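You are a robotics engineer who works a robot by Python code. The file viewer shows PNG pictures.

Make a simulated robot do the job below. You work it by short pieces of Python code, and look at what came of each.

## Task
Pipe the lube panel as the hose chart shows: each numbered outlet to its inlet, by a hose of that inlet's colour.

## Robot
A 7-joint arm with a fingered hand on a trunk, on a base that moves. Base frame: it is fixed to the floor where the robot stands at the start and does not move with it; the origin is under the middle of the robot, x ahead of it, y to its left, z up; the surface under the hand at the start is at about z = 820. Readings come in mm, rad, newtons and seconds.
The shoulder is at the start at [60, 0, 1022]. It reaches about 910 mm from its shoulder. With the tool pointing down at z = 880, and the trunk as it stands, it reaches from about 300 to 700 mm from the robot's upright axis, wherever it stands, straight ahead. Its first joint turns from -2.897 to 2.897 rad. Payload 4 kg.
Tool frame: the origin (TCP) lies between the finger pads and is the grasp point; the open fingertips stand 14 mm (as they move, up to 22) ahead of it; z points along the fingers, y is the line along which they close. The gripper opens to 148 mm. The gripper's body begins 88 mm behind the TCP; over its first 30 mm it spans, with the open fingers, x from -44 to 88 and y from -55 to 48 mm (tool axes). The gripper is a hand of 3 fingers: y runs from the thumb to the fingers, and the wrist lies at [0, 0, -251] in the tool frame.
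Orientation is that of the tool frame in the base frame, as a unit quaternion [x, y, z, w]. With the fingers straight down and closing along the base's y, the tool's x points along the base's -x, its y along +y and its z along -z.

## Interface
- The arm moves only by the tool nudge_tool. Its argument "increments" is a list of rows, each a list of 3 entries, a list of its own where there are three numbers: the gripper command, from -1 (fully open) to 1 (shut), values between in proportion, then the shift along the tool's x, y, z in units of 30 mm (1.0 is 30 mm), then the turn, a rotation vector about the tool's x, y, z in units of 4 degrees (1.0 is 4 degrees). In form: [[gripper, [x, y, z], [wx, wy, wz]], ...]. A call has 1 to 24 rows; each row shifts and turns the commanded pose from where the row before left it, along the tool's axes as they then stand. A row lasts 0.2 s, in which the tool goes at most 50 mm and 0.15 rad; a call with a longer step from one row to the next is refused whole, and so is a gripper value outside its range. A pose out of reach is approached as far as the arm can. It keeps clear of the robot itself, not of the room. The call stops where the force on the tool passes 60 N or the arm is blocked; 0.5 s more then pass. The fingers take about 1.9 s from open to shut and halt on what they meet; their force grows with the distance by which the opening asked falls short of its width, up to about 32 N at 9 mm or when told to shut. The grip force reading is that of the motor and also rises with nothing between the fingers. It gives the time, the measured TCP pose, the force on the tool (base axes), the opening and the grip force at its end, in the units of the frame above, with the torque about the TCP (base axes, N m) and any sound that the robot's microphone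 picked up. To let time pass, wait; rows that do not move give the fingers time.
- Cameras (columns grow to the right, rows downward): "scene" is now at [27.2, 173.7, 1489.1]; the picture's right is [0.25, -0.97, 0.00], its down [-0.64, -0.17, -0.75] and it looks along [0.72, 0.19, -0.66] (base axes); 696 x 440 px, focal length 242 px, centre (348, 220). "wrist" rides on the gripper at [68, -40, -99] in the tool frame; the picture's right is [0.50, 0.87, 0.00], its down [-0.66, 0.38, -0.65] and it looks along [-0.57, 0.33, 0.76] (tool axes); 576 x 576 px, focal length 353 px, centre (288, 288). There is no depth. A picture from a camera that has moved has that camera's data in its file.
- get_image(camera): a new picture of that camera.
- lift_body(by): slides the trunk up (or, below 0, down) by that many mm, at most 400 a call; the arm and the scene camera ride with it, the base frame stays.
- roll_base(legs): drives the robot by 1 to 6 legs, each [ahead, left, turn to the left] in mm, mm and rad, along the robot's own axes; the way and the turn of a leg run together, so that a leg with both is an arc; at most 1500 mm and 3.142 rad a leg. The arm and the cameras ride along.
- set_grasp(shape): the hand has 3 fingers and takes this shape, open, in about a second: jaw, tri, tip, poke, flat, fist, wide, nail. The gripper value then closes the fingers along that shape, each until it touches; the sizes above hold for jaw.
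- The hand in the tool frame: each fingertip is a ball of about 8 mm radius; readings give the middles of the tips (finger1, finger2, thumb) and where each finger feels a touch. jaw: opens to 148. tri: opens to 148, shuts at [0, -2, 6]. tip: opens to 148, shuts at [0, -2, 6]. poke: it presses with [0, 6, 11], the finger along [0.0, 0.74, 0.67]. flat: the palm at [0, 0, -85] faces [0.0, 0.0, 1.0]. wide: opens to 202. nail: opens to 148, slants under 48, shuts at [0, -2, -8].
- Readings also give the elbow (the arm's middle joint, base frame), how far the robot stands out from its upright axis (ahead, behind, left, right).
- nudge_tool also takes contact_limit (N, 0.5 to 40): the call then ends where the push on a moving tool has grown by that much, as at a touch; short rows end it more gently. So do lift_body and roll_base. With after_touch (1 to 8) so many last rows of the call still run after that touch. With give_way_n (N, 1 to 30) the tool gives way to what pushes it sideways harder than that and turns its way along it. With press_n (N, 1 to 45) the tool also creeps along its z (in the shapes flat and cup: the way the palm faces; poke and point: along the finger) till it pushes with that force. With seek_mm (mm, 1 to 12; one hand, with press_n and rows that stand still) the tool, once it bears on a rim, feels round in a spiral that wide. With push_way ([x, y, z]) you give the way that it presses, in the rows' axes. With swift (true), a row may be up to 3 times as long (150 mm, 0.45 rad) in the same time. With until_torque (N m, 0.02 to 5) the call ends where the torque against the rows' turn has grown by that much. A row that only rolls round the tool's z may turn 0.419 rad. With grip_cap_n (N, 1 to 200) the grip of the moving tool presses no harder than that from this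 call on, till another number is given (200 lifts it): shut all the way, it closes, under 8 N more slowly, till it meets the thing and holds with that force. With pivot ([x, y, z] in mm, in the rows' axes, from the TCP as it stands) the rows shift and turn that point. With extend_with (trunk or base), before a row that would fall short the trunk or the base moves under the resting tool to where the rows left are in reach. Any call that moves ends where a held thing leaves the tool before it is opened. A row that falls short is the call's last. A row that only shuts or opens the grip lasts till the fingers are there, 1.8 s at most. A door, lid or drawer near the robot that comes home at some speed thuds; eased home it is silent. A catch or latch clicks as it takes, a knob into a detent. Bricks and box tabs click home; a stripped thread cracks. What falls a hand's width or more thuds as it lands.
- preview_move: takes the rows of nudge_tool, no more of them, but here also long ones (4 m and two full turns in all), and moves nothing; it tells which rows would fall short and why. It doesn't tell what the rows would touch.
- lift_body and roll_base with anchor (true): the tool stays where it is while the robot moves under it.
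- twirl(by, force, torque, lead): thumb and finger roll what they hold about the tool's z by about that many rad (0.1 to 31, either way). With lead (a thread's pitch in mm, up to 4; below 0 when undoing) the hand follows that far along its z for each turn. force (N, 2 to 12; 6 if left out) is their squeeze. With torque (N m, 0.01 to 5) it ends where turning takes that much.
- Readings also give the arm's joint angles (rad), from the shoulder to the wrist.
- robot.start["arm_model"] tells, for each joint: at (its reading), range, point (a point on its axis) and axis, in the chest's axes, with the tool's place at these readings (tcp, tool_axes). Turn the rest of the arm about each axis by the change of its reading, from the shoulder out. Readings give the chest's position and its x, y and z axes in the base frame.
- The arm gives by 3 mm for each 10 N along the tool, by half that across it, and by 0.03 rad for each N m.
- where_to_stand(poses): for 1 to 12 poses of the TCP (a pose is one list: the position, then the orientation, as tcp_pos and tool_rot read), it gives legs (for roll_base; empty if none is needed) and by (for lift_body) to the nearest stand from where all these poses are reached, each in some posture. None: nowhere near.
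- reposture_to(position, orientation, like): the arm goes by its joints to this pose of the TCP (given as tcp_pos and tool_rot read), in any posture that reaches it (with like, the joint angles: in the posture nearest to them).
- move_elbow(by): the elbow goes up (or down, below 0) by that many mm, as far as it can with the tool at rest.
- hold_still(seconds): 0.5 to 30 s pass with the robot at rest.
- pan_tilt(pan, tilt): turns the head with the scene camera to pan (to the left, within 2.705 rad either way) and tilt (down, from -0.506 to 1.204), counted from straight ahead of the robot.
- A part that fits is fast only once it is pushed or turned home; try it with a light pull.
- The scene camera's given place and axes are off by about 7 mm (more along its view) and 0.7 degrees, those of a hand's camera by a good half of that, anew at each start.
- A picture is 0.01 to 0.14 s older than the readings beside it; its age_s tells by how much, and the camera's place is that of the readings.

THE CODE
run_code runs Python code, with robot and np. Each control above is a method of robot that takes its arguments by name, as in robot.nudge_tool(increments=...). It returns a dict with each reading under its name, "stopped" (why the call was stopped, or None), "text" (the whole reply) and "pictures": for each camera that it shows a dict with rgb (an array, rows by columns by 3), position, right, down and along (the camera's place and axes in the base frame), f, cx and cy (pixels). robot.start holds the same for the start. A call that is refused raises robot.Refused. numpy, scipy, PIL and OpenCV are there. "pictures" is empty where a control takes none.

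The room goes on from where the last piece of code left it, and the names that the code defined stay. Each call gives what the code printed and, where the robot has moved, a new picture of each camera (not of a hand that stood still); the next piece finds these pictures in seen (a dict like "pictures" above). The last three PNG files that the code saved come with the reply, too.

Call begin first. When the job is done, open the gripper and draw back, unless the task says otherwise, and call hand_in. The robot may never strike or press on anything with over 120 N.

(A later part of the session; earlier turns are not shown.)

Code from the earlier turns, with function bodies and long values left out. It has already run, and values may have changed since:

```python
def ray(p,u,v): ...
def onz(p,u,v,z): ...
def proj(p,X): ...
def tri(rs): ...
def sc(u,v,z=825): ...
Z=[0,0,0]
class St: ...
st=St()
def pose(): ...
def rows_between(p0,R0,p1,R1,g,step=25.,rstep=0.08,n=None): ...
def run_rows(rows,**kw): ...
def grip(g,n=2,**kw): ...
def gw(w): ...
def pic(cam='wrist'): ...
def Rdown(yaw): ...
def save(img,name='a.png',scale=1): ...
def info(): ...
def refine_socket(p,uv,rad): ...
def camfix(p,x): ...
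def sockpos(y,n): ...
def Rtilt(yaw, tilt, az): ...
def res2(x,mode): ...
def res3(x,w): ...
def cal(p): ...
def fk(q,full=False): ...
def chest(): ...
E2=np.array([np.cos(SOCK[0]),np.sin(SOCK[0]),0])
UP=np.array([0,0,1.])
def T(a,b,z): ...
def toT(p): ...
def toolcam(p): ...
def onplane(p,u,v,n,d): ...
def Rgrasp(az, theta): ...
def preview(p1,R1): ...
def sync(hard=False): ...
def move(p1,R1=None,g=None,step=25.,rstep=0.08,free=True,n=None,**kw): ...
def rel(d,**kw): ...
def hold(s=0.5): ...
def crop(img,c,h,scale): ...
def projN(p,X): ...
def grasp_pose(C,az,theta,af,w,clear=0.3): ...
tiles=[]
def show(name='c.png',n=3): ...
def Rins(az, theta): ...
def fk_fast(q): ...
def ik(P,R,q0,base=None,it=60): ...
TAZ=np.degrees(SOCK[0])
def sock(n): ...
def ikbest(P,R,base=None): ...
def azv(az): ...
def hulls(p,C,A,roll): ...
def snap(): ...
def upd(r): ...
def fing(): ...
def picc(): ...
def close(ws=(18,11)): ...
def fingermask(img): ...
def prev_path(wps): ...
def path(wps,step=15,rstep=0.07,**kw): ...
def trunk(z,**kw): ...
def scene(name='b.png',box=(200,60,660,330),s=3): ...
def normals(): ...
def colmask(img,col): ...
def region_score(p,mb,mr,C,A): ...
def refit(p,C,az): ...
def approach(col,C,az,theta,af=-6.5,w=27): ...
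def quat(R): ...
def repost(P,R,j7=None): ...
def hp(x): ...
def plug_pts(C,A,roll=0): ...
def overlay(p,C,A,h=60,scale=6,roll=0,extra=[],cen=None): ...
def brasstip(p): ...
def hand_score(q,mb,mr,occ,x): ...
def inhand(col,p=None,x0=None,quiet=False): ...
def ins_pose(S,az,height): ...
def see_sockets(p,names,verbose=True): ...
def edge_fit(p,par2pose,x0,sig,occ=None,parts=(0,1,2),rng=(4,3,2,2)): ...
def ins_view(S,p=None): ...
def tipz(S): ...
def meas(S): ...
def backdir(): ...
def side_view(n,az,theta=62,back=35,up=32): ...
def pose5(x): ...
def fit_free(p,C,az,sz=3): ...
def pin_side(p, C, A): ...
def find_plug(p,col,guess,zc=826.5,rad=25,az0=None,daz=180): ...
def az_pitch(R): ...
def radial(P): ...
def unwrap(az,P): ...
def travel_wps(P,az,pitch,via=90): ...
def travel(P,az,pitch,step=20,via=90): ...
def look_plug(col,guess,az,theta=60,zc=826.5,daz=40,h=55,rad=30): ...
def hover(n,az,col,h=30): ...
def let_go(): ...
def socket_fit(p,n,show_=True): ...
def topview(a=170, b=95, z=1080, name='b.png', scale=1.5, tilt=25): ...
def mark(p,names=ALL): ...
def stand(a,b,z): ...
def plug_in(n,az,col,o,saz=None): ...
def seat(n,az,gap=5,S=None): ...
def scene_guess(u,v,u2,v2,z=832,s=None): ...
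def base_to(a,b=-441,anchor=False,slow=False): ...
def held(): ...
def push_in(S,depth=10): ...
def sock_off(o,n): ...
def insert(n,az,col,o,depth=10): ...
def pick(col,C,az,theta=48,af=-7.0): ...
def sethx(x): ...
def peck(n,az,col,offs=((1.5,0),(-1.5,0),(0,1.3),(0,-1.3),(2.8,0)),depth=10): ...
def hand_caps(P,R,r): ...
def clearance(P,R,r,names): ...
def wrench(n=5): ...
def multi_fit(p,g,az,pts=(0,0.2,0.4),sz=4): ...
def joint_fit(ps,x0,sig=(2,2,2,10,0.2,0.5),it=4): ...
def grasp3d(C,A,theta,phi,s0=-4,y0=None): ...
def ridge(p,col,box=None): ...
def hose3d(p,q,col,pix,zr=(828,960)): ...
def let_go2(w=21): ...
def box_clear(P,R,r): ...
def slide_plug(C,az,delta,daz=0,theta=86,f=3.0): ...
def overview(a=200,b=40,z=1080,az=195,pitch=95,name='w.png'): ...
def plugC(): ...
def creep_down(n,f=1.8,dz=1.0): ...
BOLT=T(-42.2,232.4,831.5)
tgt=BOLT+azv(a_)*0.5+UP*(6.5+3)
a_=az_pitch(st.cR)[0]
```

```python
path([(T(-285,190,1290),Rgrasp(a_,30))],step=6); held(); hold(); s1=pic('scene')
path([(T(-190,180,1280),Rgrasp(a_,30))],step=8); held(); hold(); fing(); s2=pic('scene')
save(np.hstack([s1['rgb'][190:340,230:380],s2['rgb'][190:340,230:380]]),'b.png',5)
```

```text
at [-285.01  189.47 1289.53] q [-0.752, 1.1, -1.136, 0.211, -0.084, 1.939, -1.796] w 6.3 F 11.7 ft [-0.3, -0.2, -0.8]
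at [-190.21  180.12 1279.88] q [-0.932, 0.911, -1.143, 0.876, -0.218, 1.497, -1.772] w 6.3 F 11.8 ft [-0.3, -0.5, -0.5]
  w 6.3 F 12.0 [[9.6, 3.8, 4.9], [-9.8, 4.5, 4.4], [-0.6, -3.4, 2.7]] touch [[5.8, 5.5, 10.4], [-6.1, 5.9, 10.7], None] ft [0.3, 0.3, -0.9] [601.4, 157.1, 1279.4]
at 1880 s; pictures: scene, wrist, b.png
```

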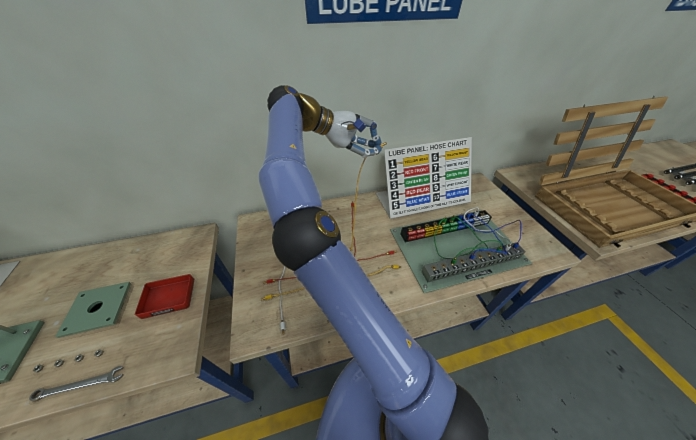

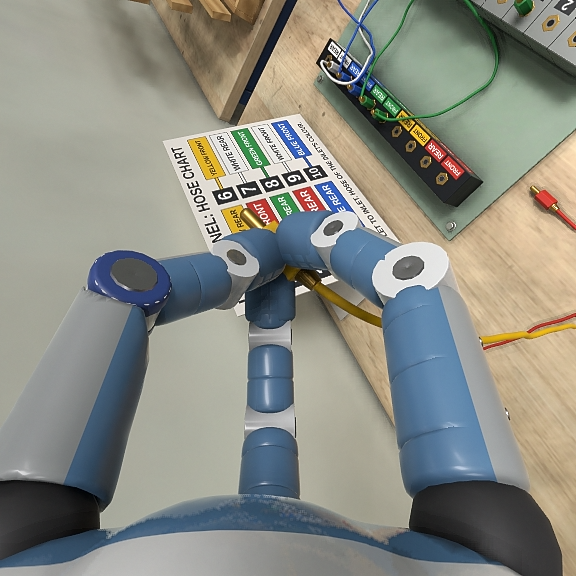

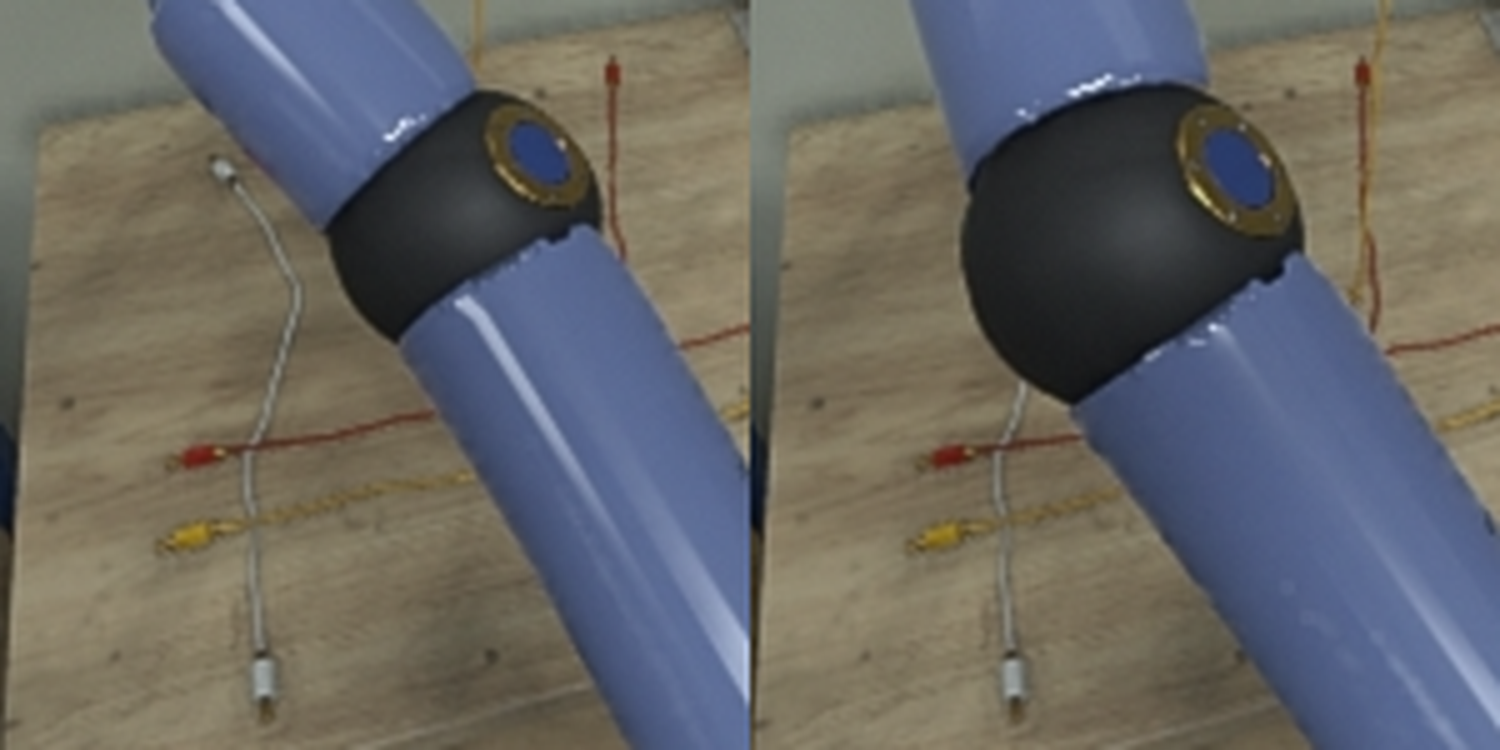

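```python
path([(T(-170,185,1325),Rgrasp(a_,30))],step=6); held()
path([(T(-105,195,1325),Rgrasp(a_,30))],step=6); held(); hold(2); s1=pic('scene')
path([(T(-105,195,1280),Rgrasp(a_,30))],step=6); hold(); s2=pic('scene'); fing()
save(np.hstack([s1['rgb'][130:310,320:450],s2['rgb'][130:310,320:450]]),'b.png',6)
```

```text
at [-170.07  185.1  1324.92] q [-0.782, 0.909, -1.11, 0.634, -0.208, 1.614, -1.876] w 6.3 F 11.8 ft [0.1, -0.8, 0.0]
at [-105.19  195.02 1325.02] q [-0.648, 0.909, -1.075, 0.611, -0.199, 1.536, -1.936] w 6.3 F 11.7 ft [-0.3, 0.1, -0.2]
at [-105.09  194.64 1279.9 ] q [-0.777, 0.909, -1.141, 0.871, -0.187, 1.372, -1.864] w 6.2 F 11.7 ft [-0.5, -1.1, -0.6]
  w 6.2 F 12.1 [[9.6, 3.8, 4.9], [-9.8, 4.5, 4.4], [-0.6, -3.4, 2.7]] touch [[6.1, 5.1, 10.5], [-6.5, 5.5, 10.8], None] ft [-0.2, -0.3, 0.2] [636.6, 77.9, 1279.7]
at 1890 s; pictures: scene, wrist, b.png
```

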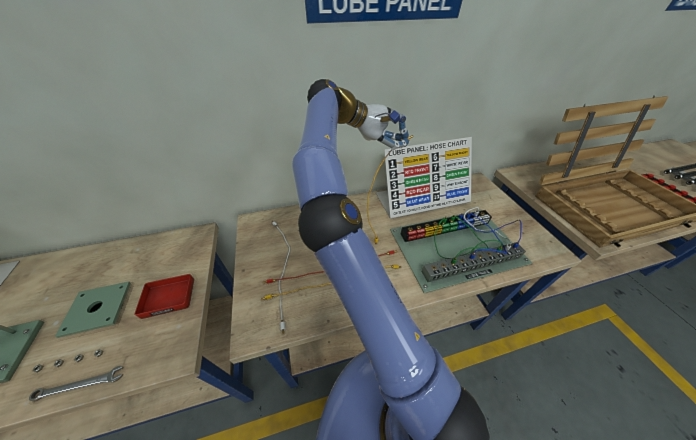

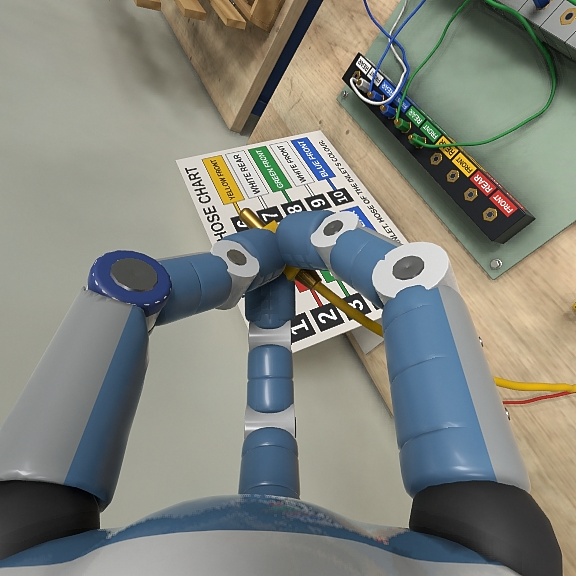

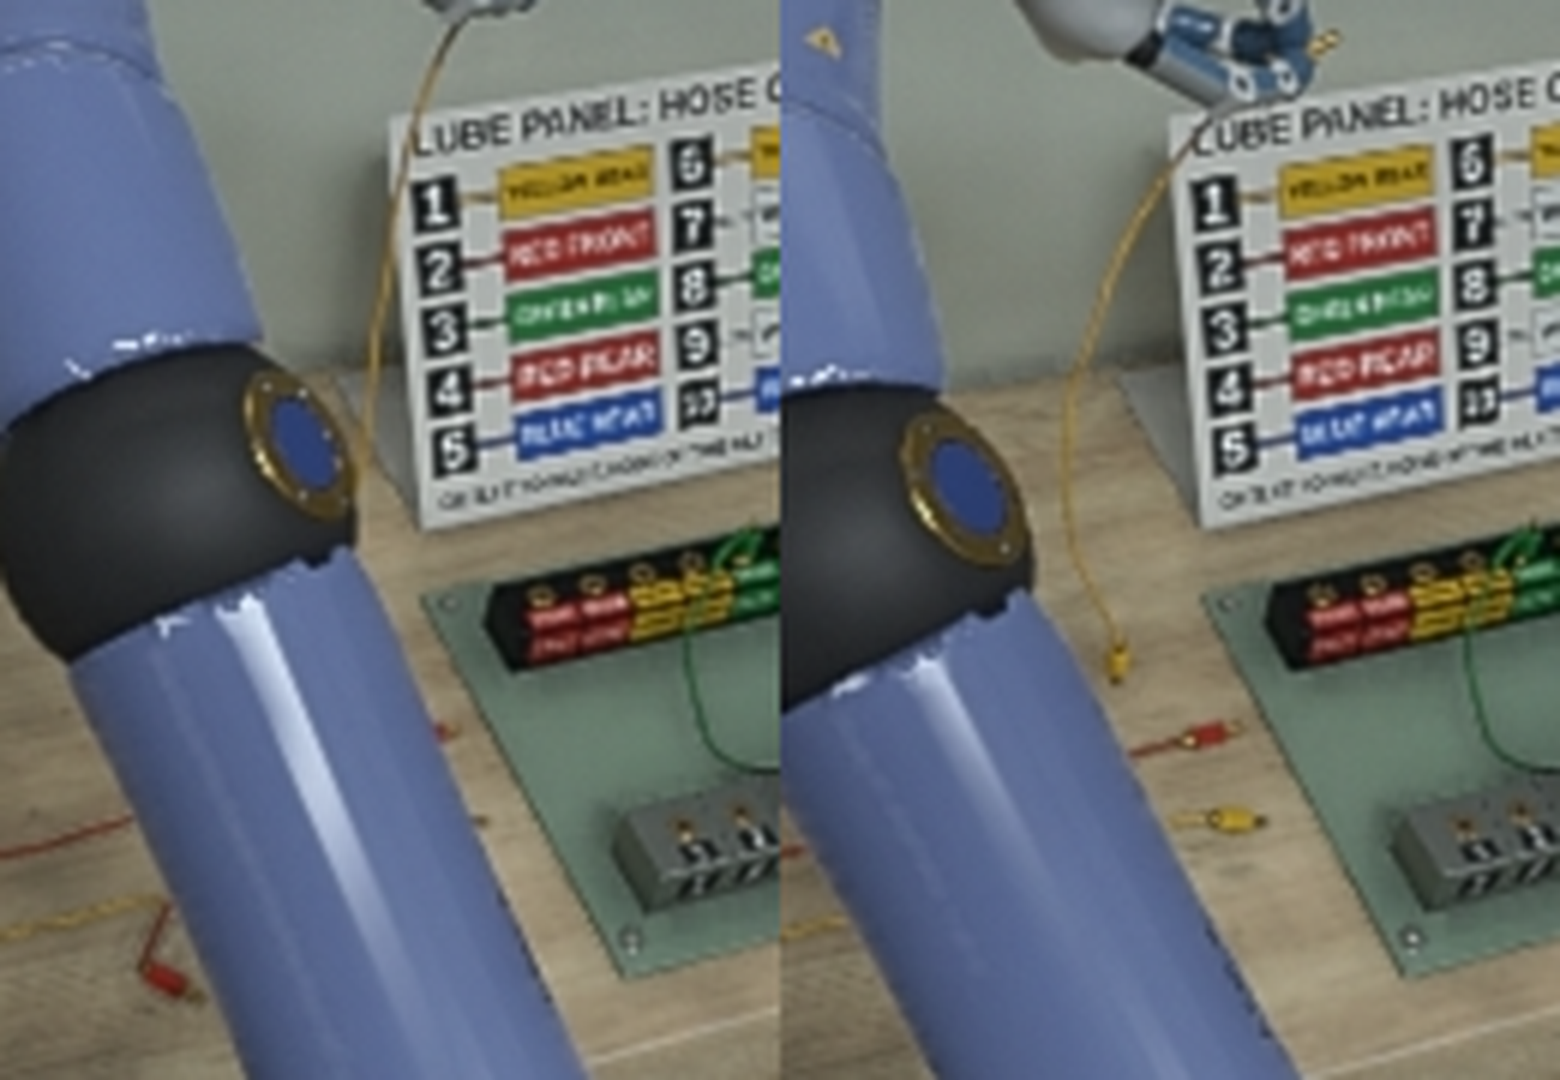

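```python
path([(T(-55,195,1255),Rgrasp(a_,30))],step=6); hold(); s1=pic('scene')
path([(T(-30,130,1190),Rgrasp(a_,32)),(T(-45,0,1080),Rgrasp(a_,38))],step=10); held(); trunk(1080); hold(); s2=pic('scene'); fing()
save(np.hstack([s1['rgb'][130:310,320:450],s2['rgb'][130:310,320:450]]),'b.png',6)
```

```text
at [ -54.71  195.13 1254.78] q [-0.721, 0.911, -1.121, 0.963, -0.192, 1.237, -1.861] w 6.2 F 11.7 ft [-1.4, 0.5, -0.8]
at [ -44.88   -0.3  1080.1 ] q [-1.211, 0.749, -1.333, 2.117, -0.297, 0.546, -1.588] w 6.2 F 12.0 ft [0.4, -0.1, 0.6]
  w 6.2 F 12.3 [[9.6, 3.8, 4.9], [-9.8, 4.5, 4.4], [-0.6, -3.4, 2.7]] touch [[6.2, 5.2, 10.0], [-5.9, 5.9, 9.5], None] ft [-0.9, -0.2, -1.0] [465.9, -32.2, 1020.2]
at 1902 s; pictures: scene, wrist, b.png
```

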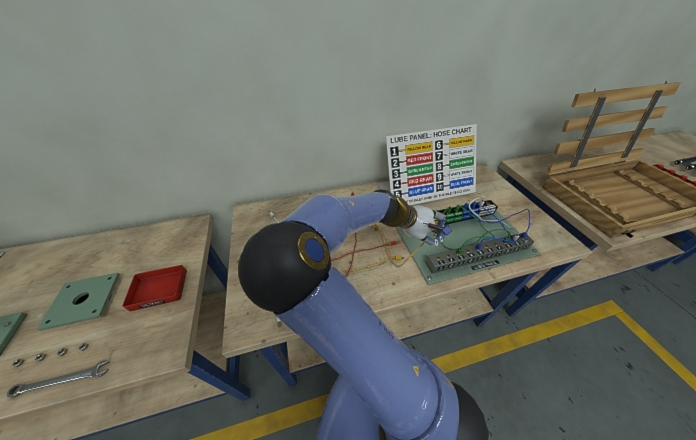

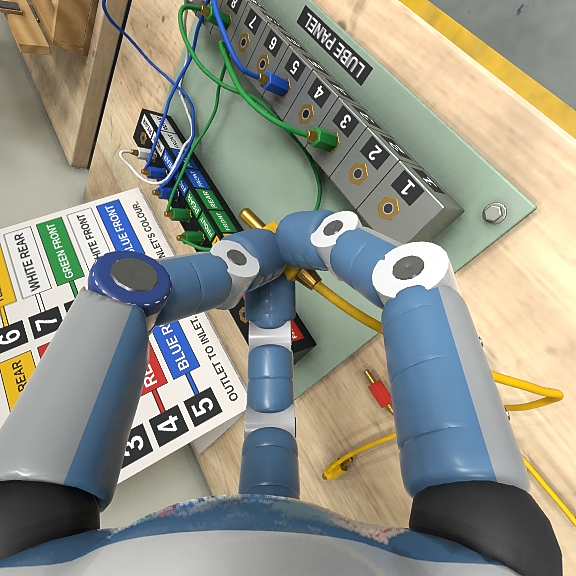

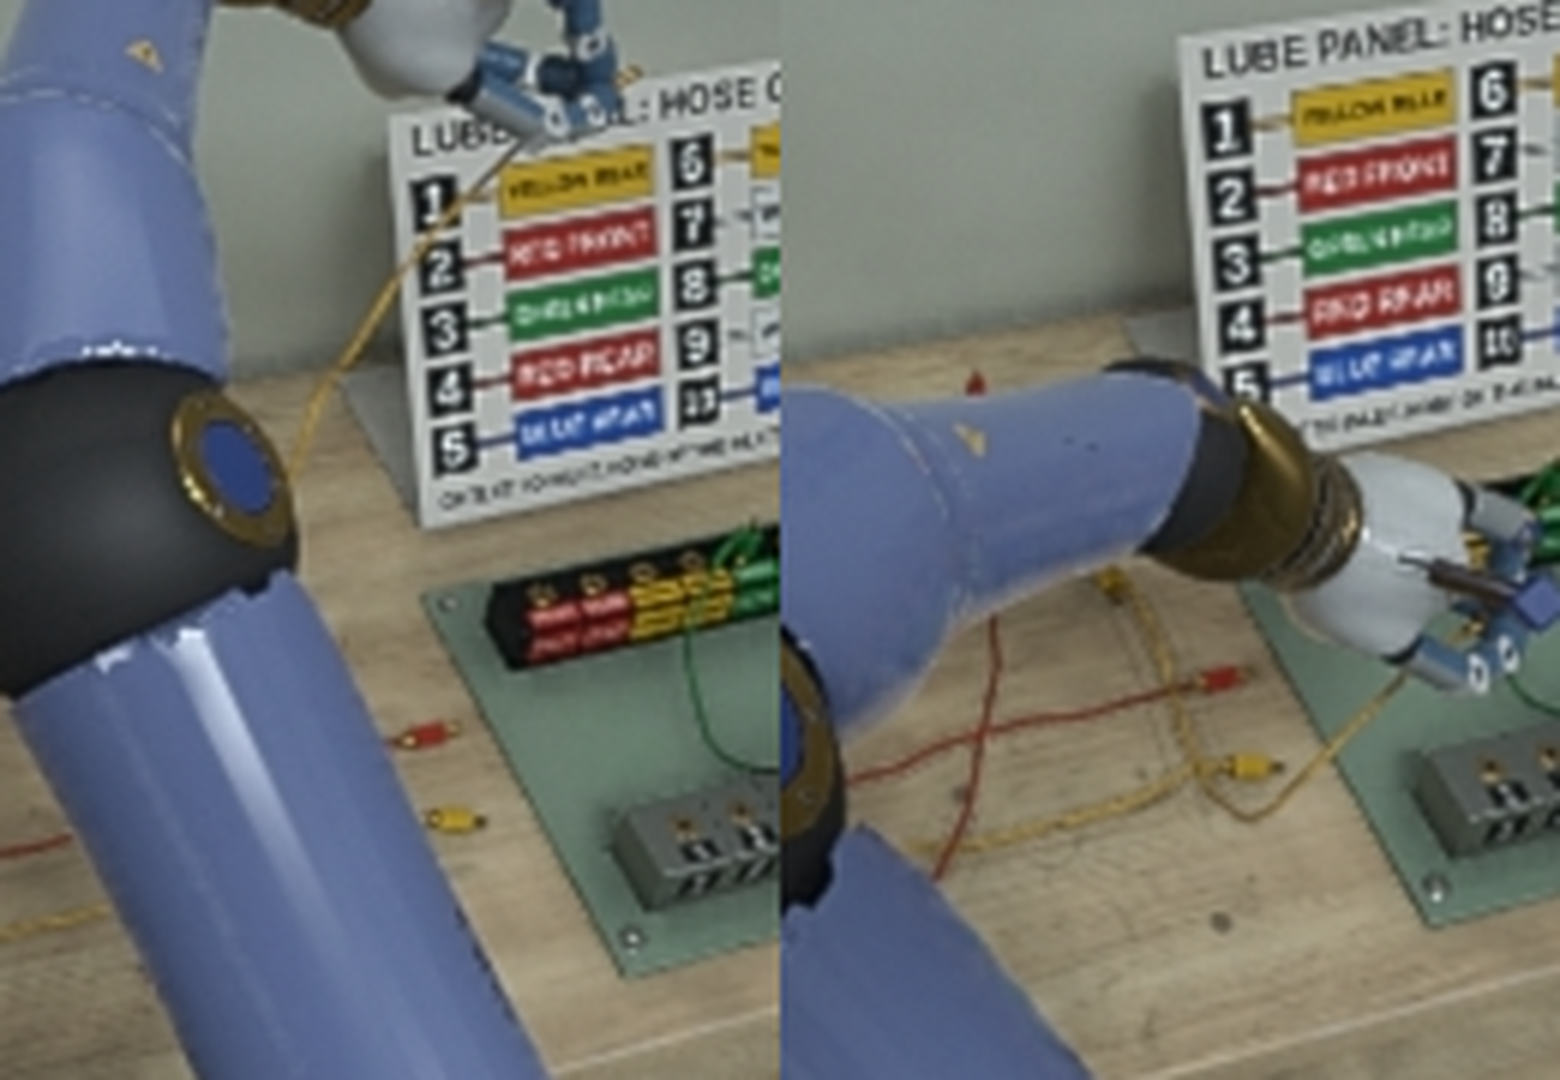

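```python
tiles.clear()
path([(T(-30,0,1010),Rgrasp(270,70)),(T(-10,0,1000),Rgrasp(225,95))],step=10,rstep=0.06); held()
base_to(-300,-510,anchor=True); held(); trunk(1050,anchor=True); hold(); sync(True)
inhand('y',x0=st.hx)
a0=TAZ+10; P,R=ins_pose(sock('o1'),a0,30); print(ikbest(P,R))
o=hover('o1',a0,'y'); fing(); show()
```

```text
at [  -9.49   -0.07 1000.33] q [-0.302, 0.548, -0.932, 1.703, 0.578, 1.138, -1.592] w 6.2 F 12.5 ft [-0.2, -1.2, 0.0]
base [-297.12 -512.35] -0.003 tcp [  -8.21   -0.08 1000.6 ] q [-0.239, 0.707, -0.874, 1.44, 0.644, 1.244, -1.503]
inhand [-0.21  4.83 14.39 54.57 -0.22 -0.13] tip [ -0.31 -15.55  28.88] edge 0.24 n 63 fingers s -5.1 h 8.3
(array([ 0.76,  0.52,  0.11,  2.07, -1.6 , -0.77,  0.71]), 0, 0.5)
at [  2.41 -13.94 928.33] q [0.168, 0.585, -0.592, 2.072, 1.705, 1.087, -2.393] w 6.2 F 12.1 ft [-1.0, 0.6, 0.4]
inhand [-0.26  4.58 14.66 54.71 -0.79 -0.11] tip [ -0.61 -15.83  29.1 ] edge 0.28 n 65 fingers s -5.4 h 8.4
  shift [-0.05 -0.25  0.27  0.14]
sockets {'o1': [0.75, 1.75], 'o2': [1.0, 1.75]}
  w 6.2 F 12.1 [[9.6, 3.8, 4.9], [-9.8, 4.5, 4.4], [-0.6, -3.4, 2.7]] touch [[6.2, 5.6, 9.2], [-6.3, 4.6, 10.3], None] ft [-0.8, 0.0, 0.5] [466.7, -81.5, 928.7]
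at 1919 s; pictures: scene, wrist, c.png
```

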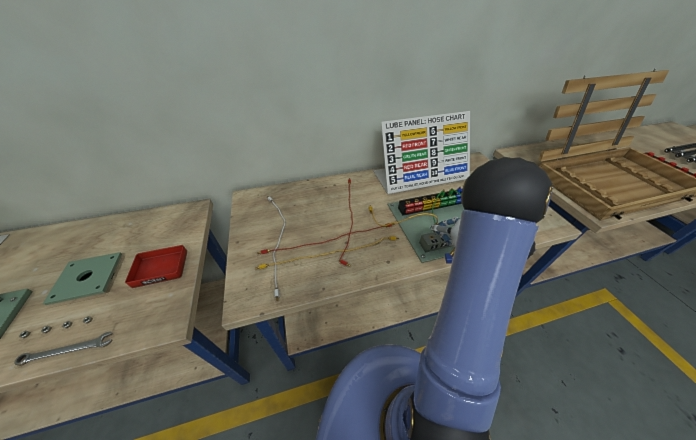

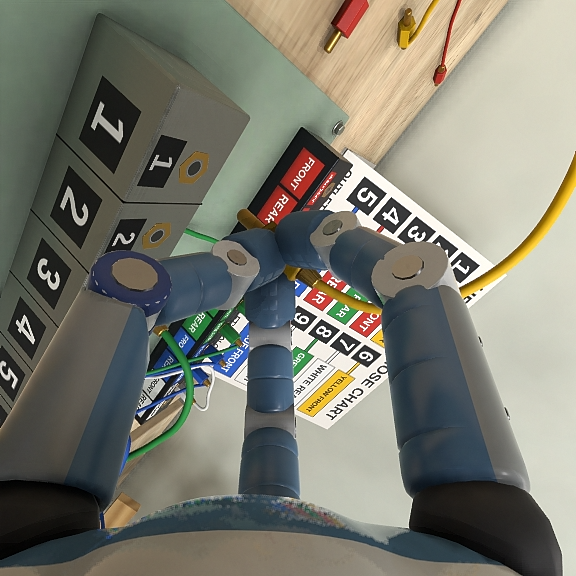

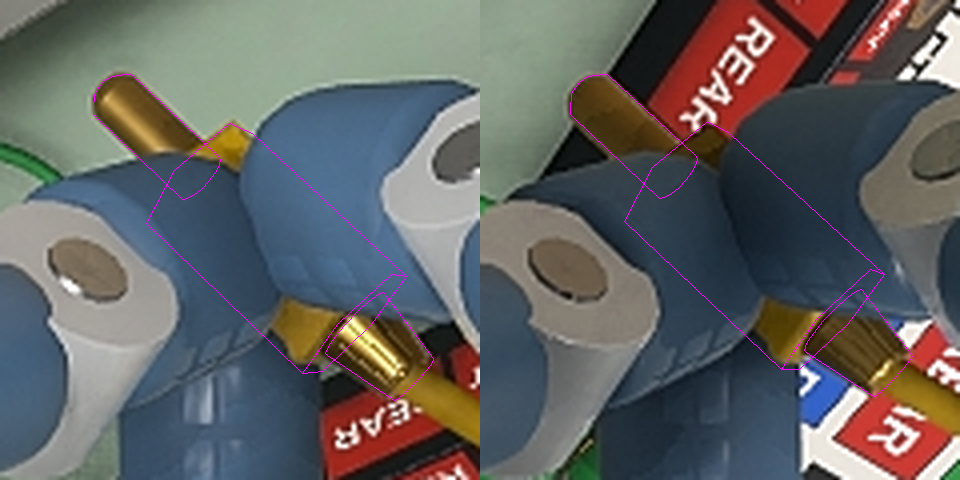

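```python
tiles.clear()
d,F=insert('o1',a0,'y',o); ins_view(st.S)
if d>=7: let_go(); seat('o1',TAZ)
show()
```

```text
-1.0/-0.5;  1.8/0.5;  3.4/1.4;  3.6/3.5;  7.0/3.2;  7.7/4.8;  9.5/7.4;  10.6/9.1;[-1.25, -1.01, 9.06]
  w 6.2 F 11.8 [[9.8, 4.9, 4.3], [-9.6, 6.1, 3.9], [-0.3, -2.2, 2.1]] touch [[5.7, 6.8, 9.9], [-5.5, 7.1, 10.2], None] ft [-1.4, -0.1, 9.0] [465.8, -81.8, 887.9]
at [  0.45   1.41 943.63] q [-0.274, 0.82, -0.944, 1.395, 0.668, 1.262, -0.991] w 27.9 F 0.0 ft [0.6, 0.1, 0.5]
  >> heard: snap
  seat o1 42.4/3 41.7/7 41.6/9 40.5/11 37.8/9* 37.5/9 36.1/11 35.7/14 34.1/16 34.0/19 33.6/23 [0.18, -1.88, 22.56] w 7.3 tips z 4.4
at 1958 s; pictures: scene, wrist, c.png
```

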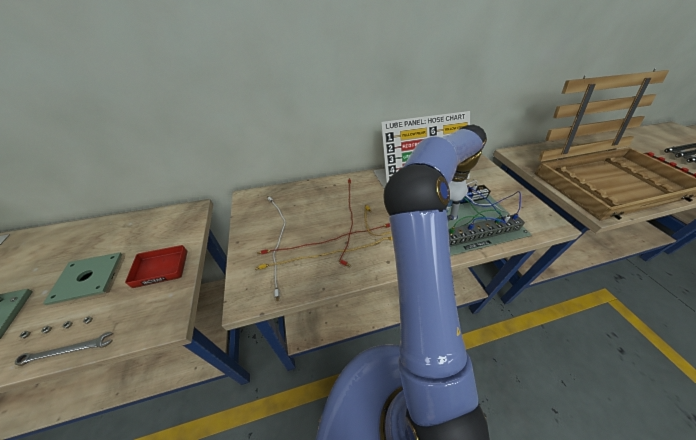

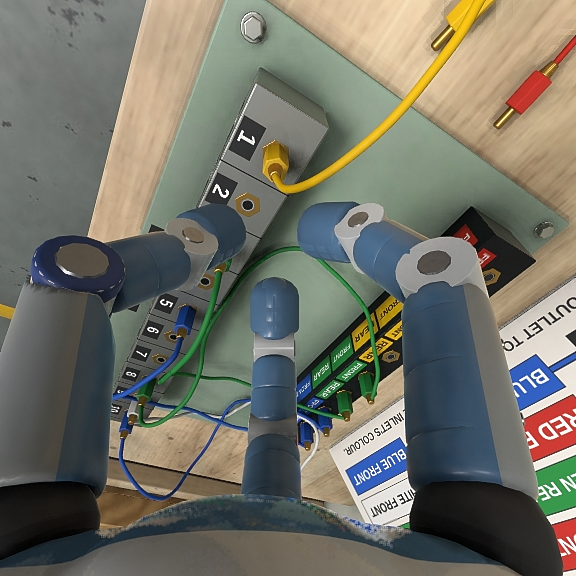

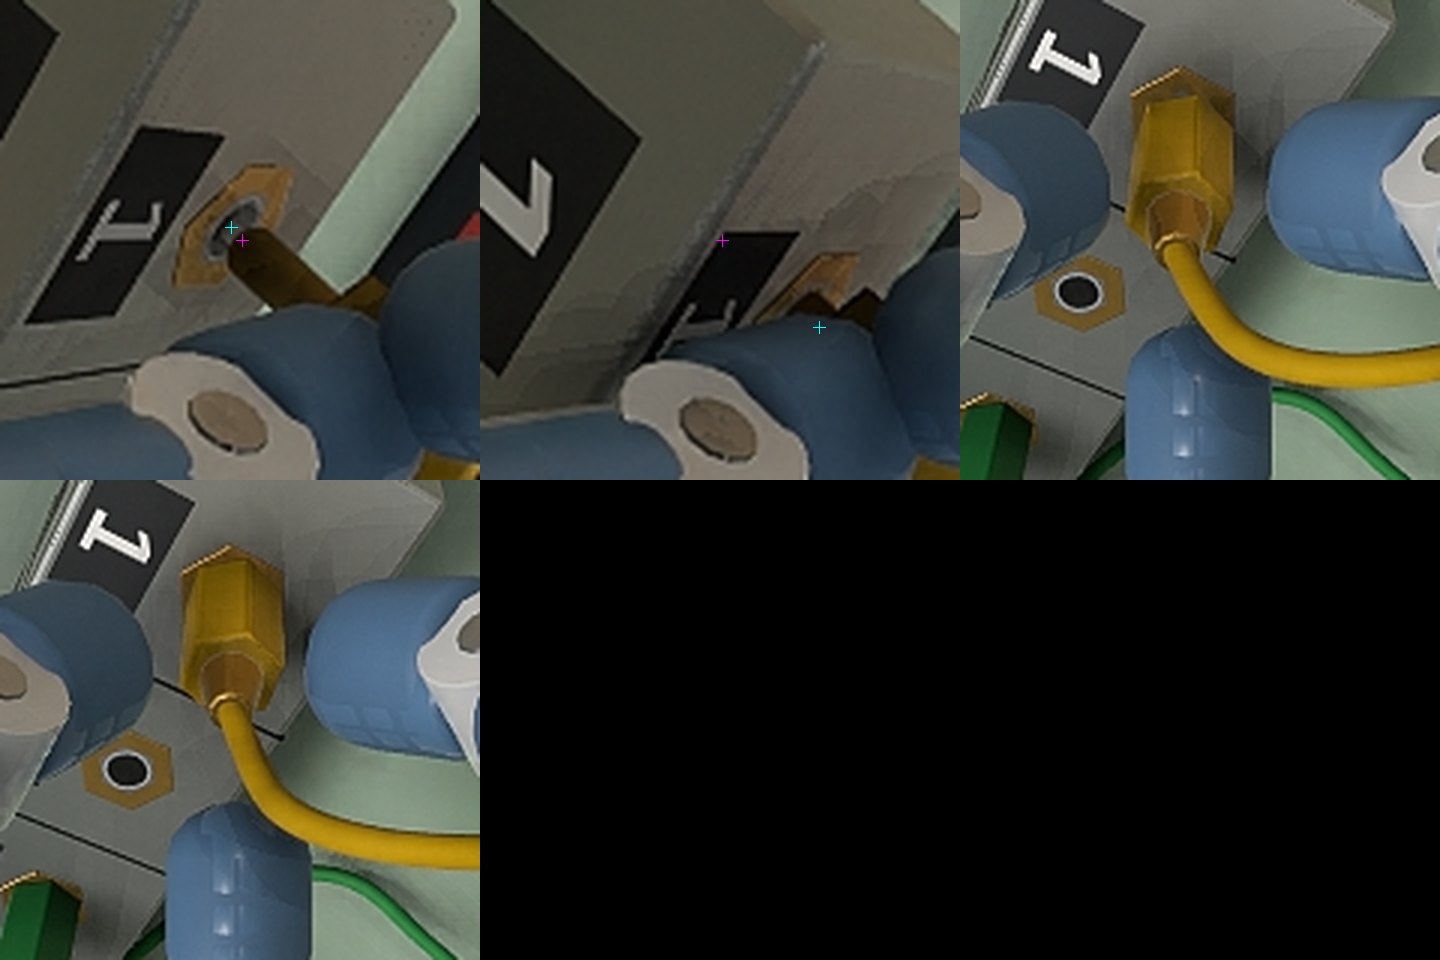

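```python
tiles.clear()
move(st.cp+UP*50,step=15)
base_to(-200,-441); trunk(1080)
s=scene('b.png',(260,160,460,320),7)
```

```text
base [-203.33 -439.85] 0.004 tcp [  95.11   72.36 1029.7 ] q [-0.255, 0.744, -0.984, 1.232, 0.604, 1.461, -0.93]
at 1963 s; pictures: scene, wrist, b.png
```

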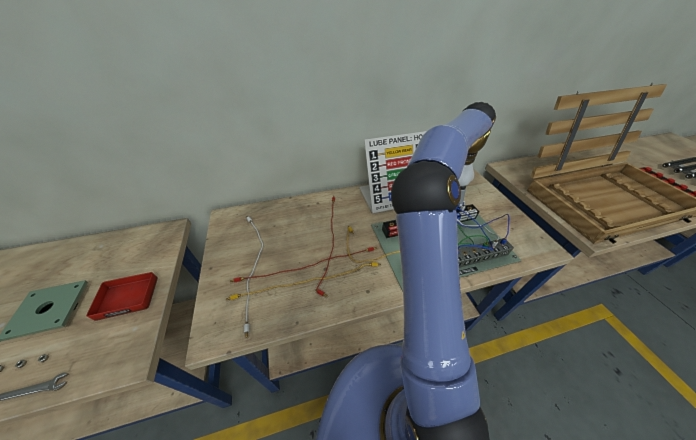

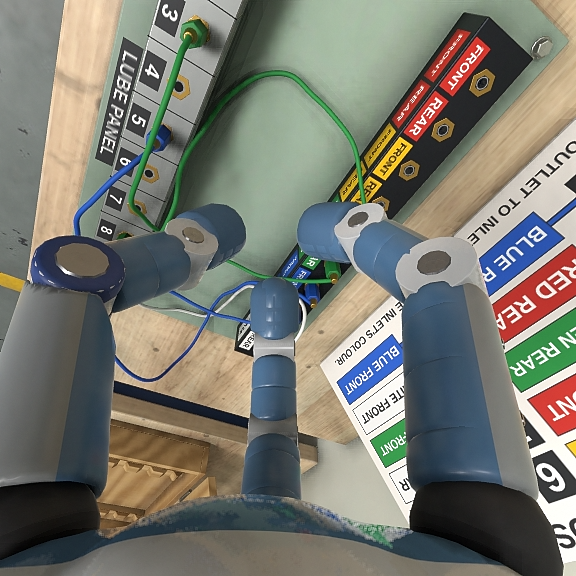

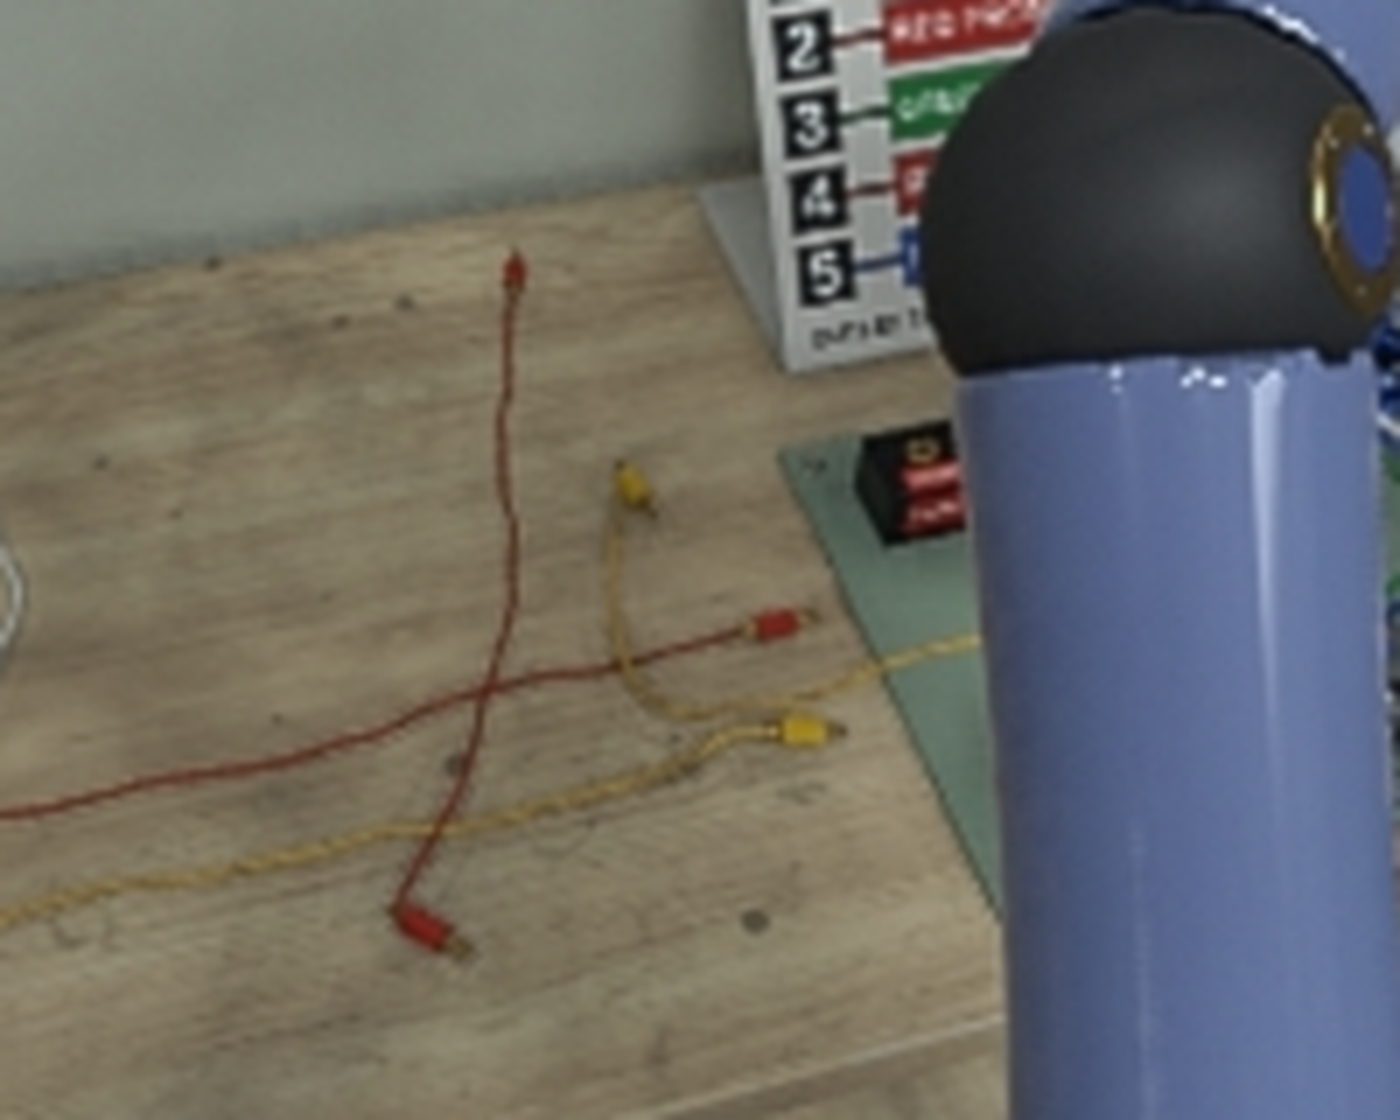

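```python
tiles.clear()
g,a_=scene_guess(260+633/7,160+487/7,260+620/7,160+465/7,z=826.5,s=s)
travel(np.r_[g[:2]-E2[:2]*25,1000],a_,88); path([(np.r_[g[:2]-E2[:2]*15,890],Rgrasp(a_,80))],step=15); grip(gw(80),n=1); hold(); sync()
p=picc(); save(p['rgb'],'w.png',2); C,az=find_plug(p,'y',g,rad=30,az0=a_,daz=40); show()
```

```text
guess [-160.26  240.96  826.5 ] 203.49365357174327
at [-161.34  215.93 1000.25] q [-0.555, 0.986, -0.836, 0.867, 0.656, 1.536, -0.454] w 22.7 F 0.0 ft [-0.5, -0.7, -0.1]
at [-160.37  225.69  889.9 ] q [-0.438, 1.265, -0.75, 0.593, 0.653, 1.595, -0.36] w 22.7 F 0.0 ft [0.6, 0.6, -0.4]
plug y T [-148.38  242.8   826.5 ] az 207.0 score 0.91 pin 1.00/0.00 edge 0.20 n 125
at 1970 s; pictures: scene, wrist, w.png, c.png
```

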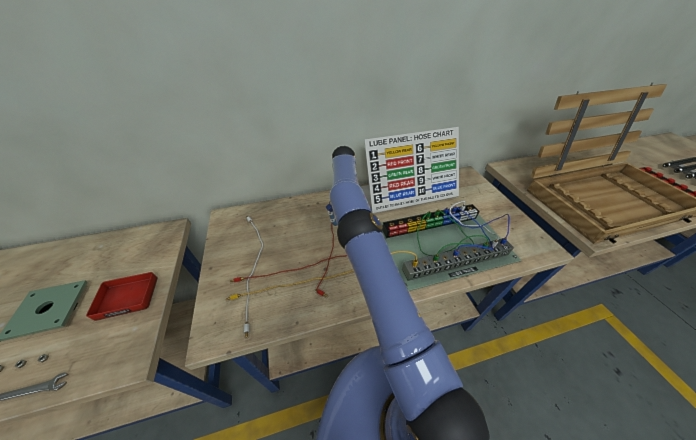

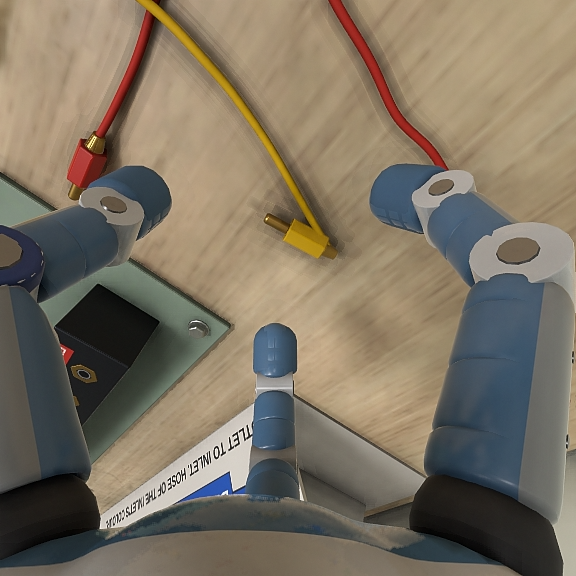

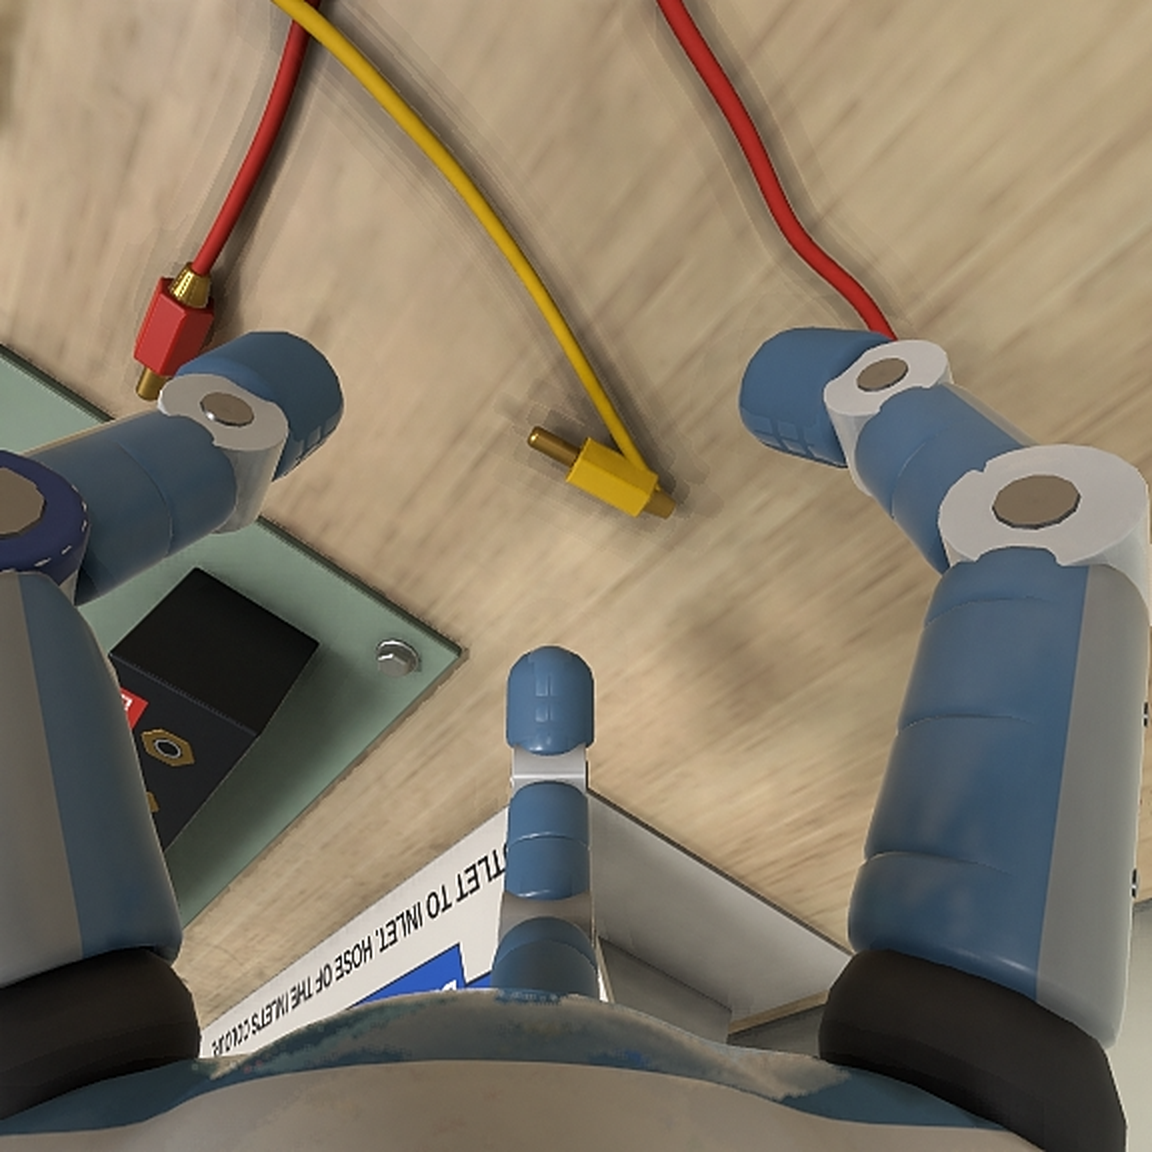

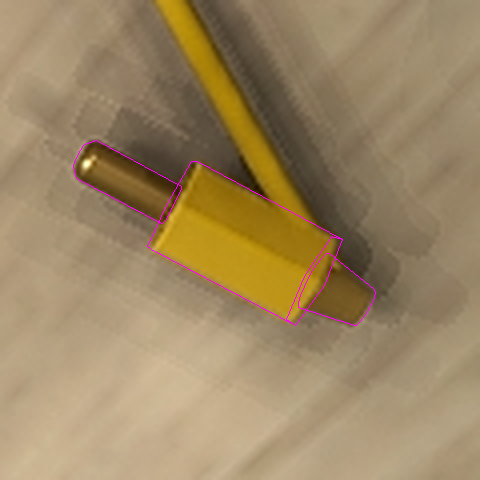

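```python
tiles.clear()
def turn_by_pin(C,az,C1,az1,theta=84,n=8):
    P,R=grasp_pose(C,az,theta,20,17); P=P+UP*1.5
    grip(gw(30),n=1,grip_cap_n=3); path([(P+UP*22,R)],step=10); grip(gw(18),n=2); hold(); sync()
    r=move(P,step=2,contact_limit=3,free=False); print('  dz %.1f'%(st.cp[2]-P[2])); snap()
    grip(gw(3),n=4); fing(); snap()
    z=st.cp[2]+0.5; F0=C-azv(az)*19; F1=C1-azv(az1)*19
    for t in np.linspace(0,1,n+1)[1:]:
        a=az+(az1-az)*t; c=F0+(F1-F0)*t+azv(a)*19
        P,R=grasp_pose(c,a,theta,20,17); P[2]=z; r=move(P,R,step=4,rstep=0.06,free=False)
    fing(); snap(); grip(gw(20),n=2); move(st.cp+UP*25,step=5); grip(gw(50),n=1)
C1=T(-150,232,826.5)
turn_by_pin(C,az,C1,290)
C,az=look_plug('y',C1,290,theta=58,daz=40); show(n=4)
```

```text
at [-142.81  215.05  858.92] q [-0.531, 1.197, -0.803, 0.927, 0.721, 1.356, -0.574] w 29.6 F 0.0 ft [0.9, -0.5, -0.6]
  dz 0.0
  w 6.2 F 3.1 [[9.8, 4.4, 5.1], [-8.2, 3.7, 5.3], [-0.3, -8.4, 5.4]] touch [[2.9, 2.6, 6.7], [-3.4, 3.2, 7.5], None] ft [0.1, -0.5, 0.5] [648.5, 120.5, 838.0]
  w 6.1 F 2.8 [[9.8, 4.4, 5.1], [-8.2, 3.7, 5.3], [-0.3, -8.4, 5.4]] touch [[2.7, 2.8, 7.0], [-2.6, 3.1, 7.1], None] ft [1.0, 0.3, 0.1] [671.9, 104.3, 837.3]
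at [-158.03  231.23  881.64] q [-0.806, 1.182, -0.819, 1.042, 0.209, 1.112, -1.607] w 50.6 F 0.2 ft [0.5, -0.6, -0.4]
plug y T [-148.12  233.38  826.5 ] az 285.0 score 0.90 pin 0.93/0.00 edge 0.23 n 134
at 1994 s; pictures: scene, wrist, c.png
```

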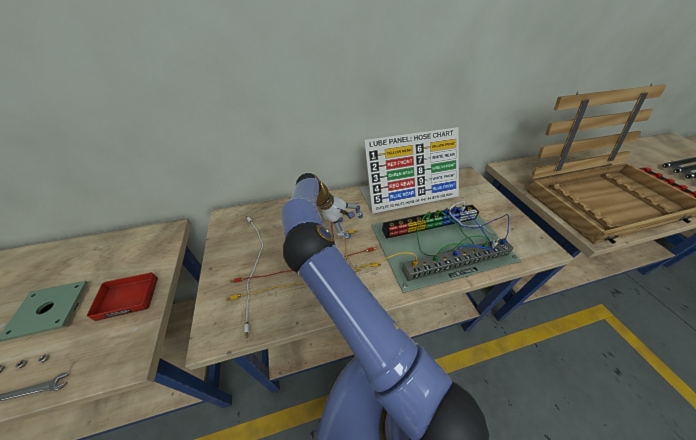

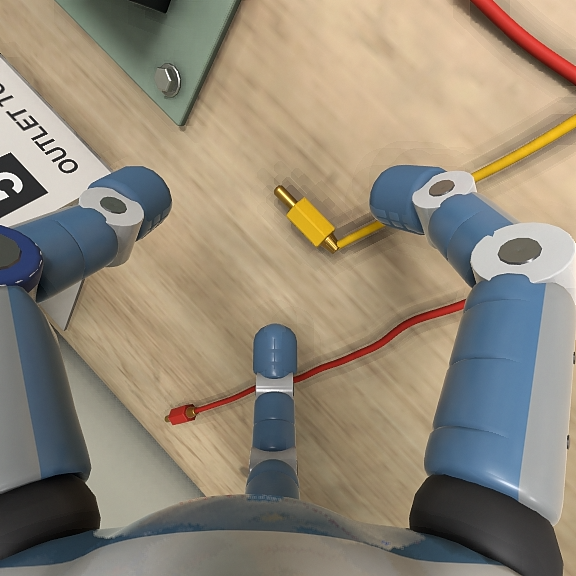

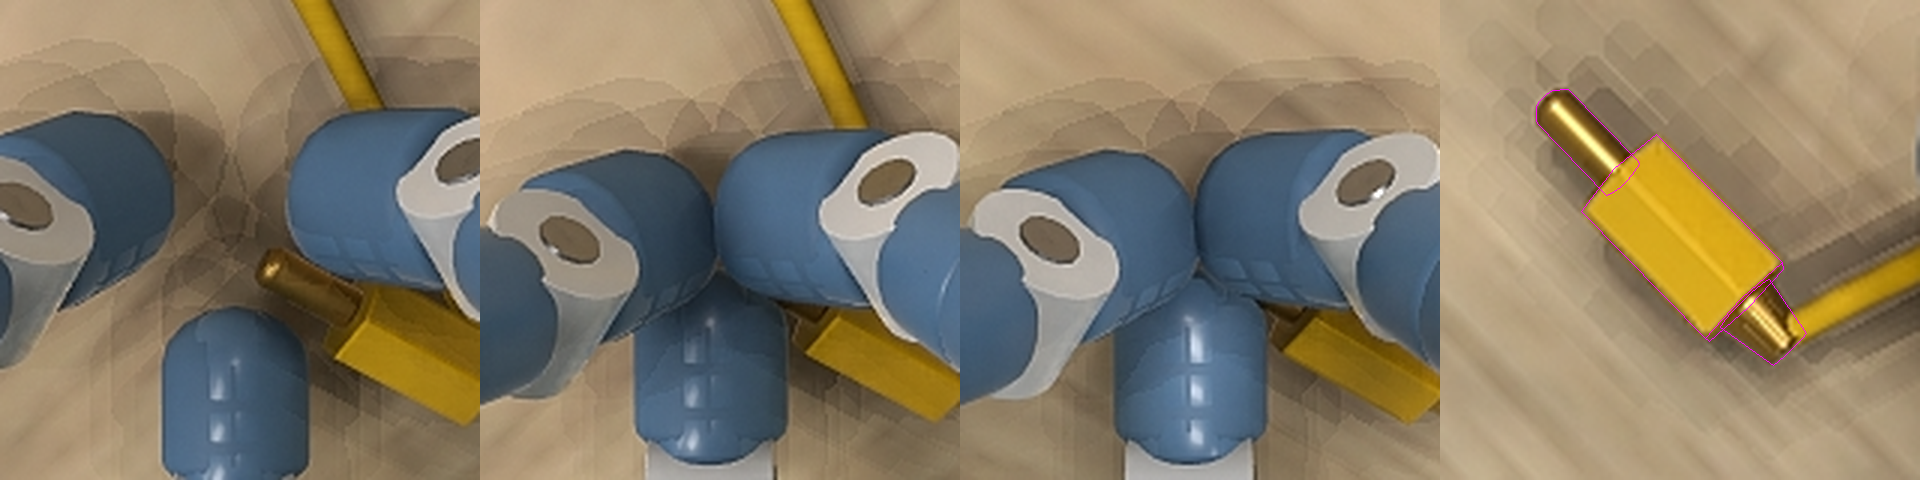

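```python
tiles.clear()
pick('y',C,az,theta=48); show()
a0=TAZ-40
for stn in ((-203,-440,1080),(-120,-441,1090)):
    print(ikbest(*ins_pose(sock('i4'),a0,5),stand(*stn)),ikbest(sock('i4')+UP*40,Rins(TAZ,0),stand(*stn)))
```

```text
at [-152.76  233.36  862.  ] q [-0.813, 1.358, -0.915, 0.853, 0.178, 1.257, -1.45] w 26.6 F 0.0 ft [-0.4, 0.4, 0.3]
  refit [-0.16  0.54  0.  ] daz 0.3 edge 0.21 n 130
STOPPED: stopped in row 7: the force on the tool changed by as much as was asked; the commanded pose now lies on the ro
  contact dz -0.2 [[12.1, 11.6, 14.7], [-12.3, 11.1, 15.2], None]
  w 6.1 F 5.3 [[10.7, 5.0, 5.2], [-10.9, 5.5, 5.1], [-0.2, -7.4, 4.5]] touch [[5.9, 6.7, 8.3], [-6.7, 7.3, 8.7], [-0.5, -4.7, 9.6]] ft [0.3, -1.0, 4.6] [663.0, 133.8, 838.8]
  w 5.6 F 12.4 [[11.1, 4.1, 5.5], [-11.5, 4.0, 5.7], [-0.2, -3.3, 3.4]] touch [[5.2, 5.5, 9.9], [-6.2, 5.7, 10.0], None] ft [-0.3, 0.1, -0.8] [662.8, 135.6, 852.0]
inhand [-0.06  3.81 14.43 45.56  1.16  0.23] tip [  0.45 -14.04  31.93] edge 0.06 n 65 fingers s -6.4 h 6.1
(array([-0.39,  0.8 , -0.68,  1.82, -0.8 , -0.15,  1.33]), 0, 0.74) (array([ 0.17,  1.15, -0.13,  0.61,  0.12,  1.38, -0.52]), 0, 0.58)
(array([-0.7 ,  0.86, -0.84,  1.92, -0.75, -0.15,  1.48]), 0, 0.65) (array([ 0.11,  0.98,  0.03,  0.98, -0.03,  1.19, -0.35]), 0, 0.82)
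at 2010 s; pictures: scene, wrist, c.png
```

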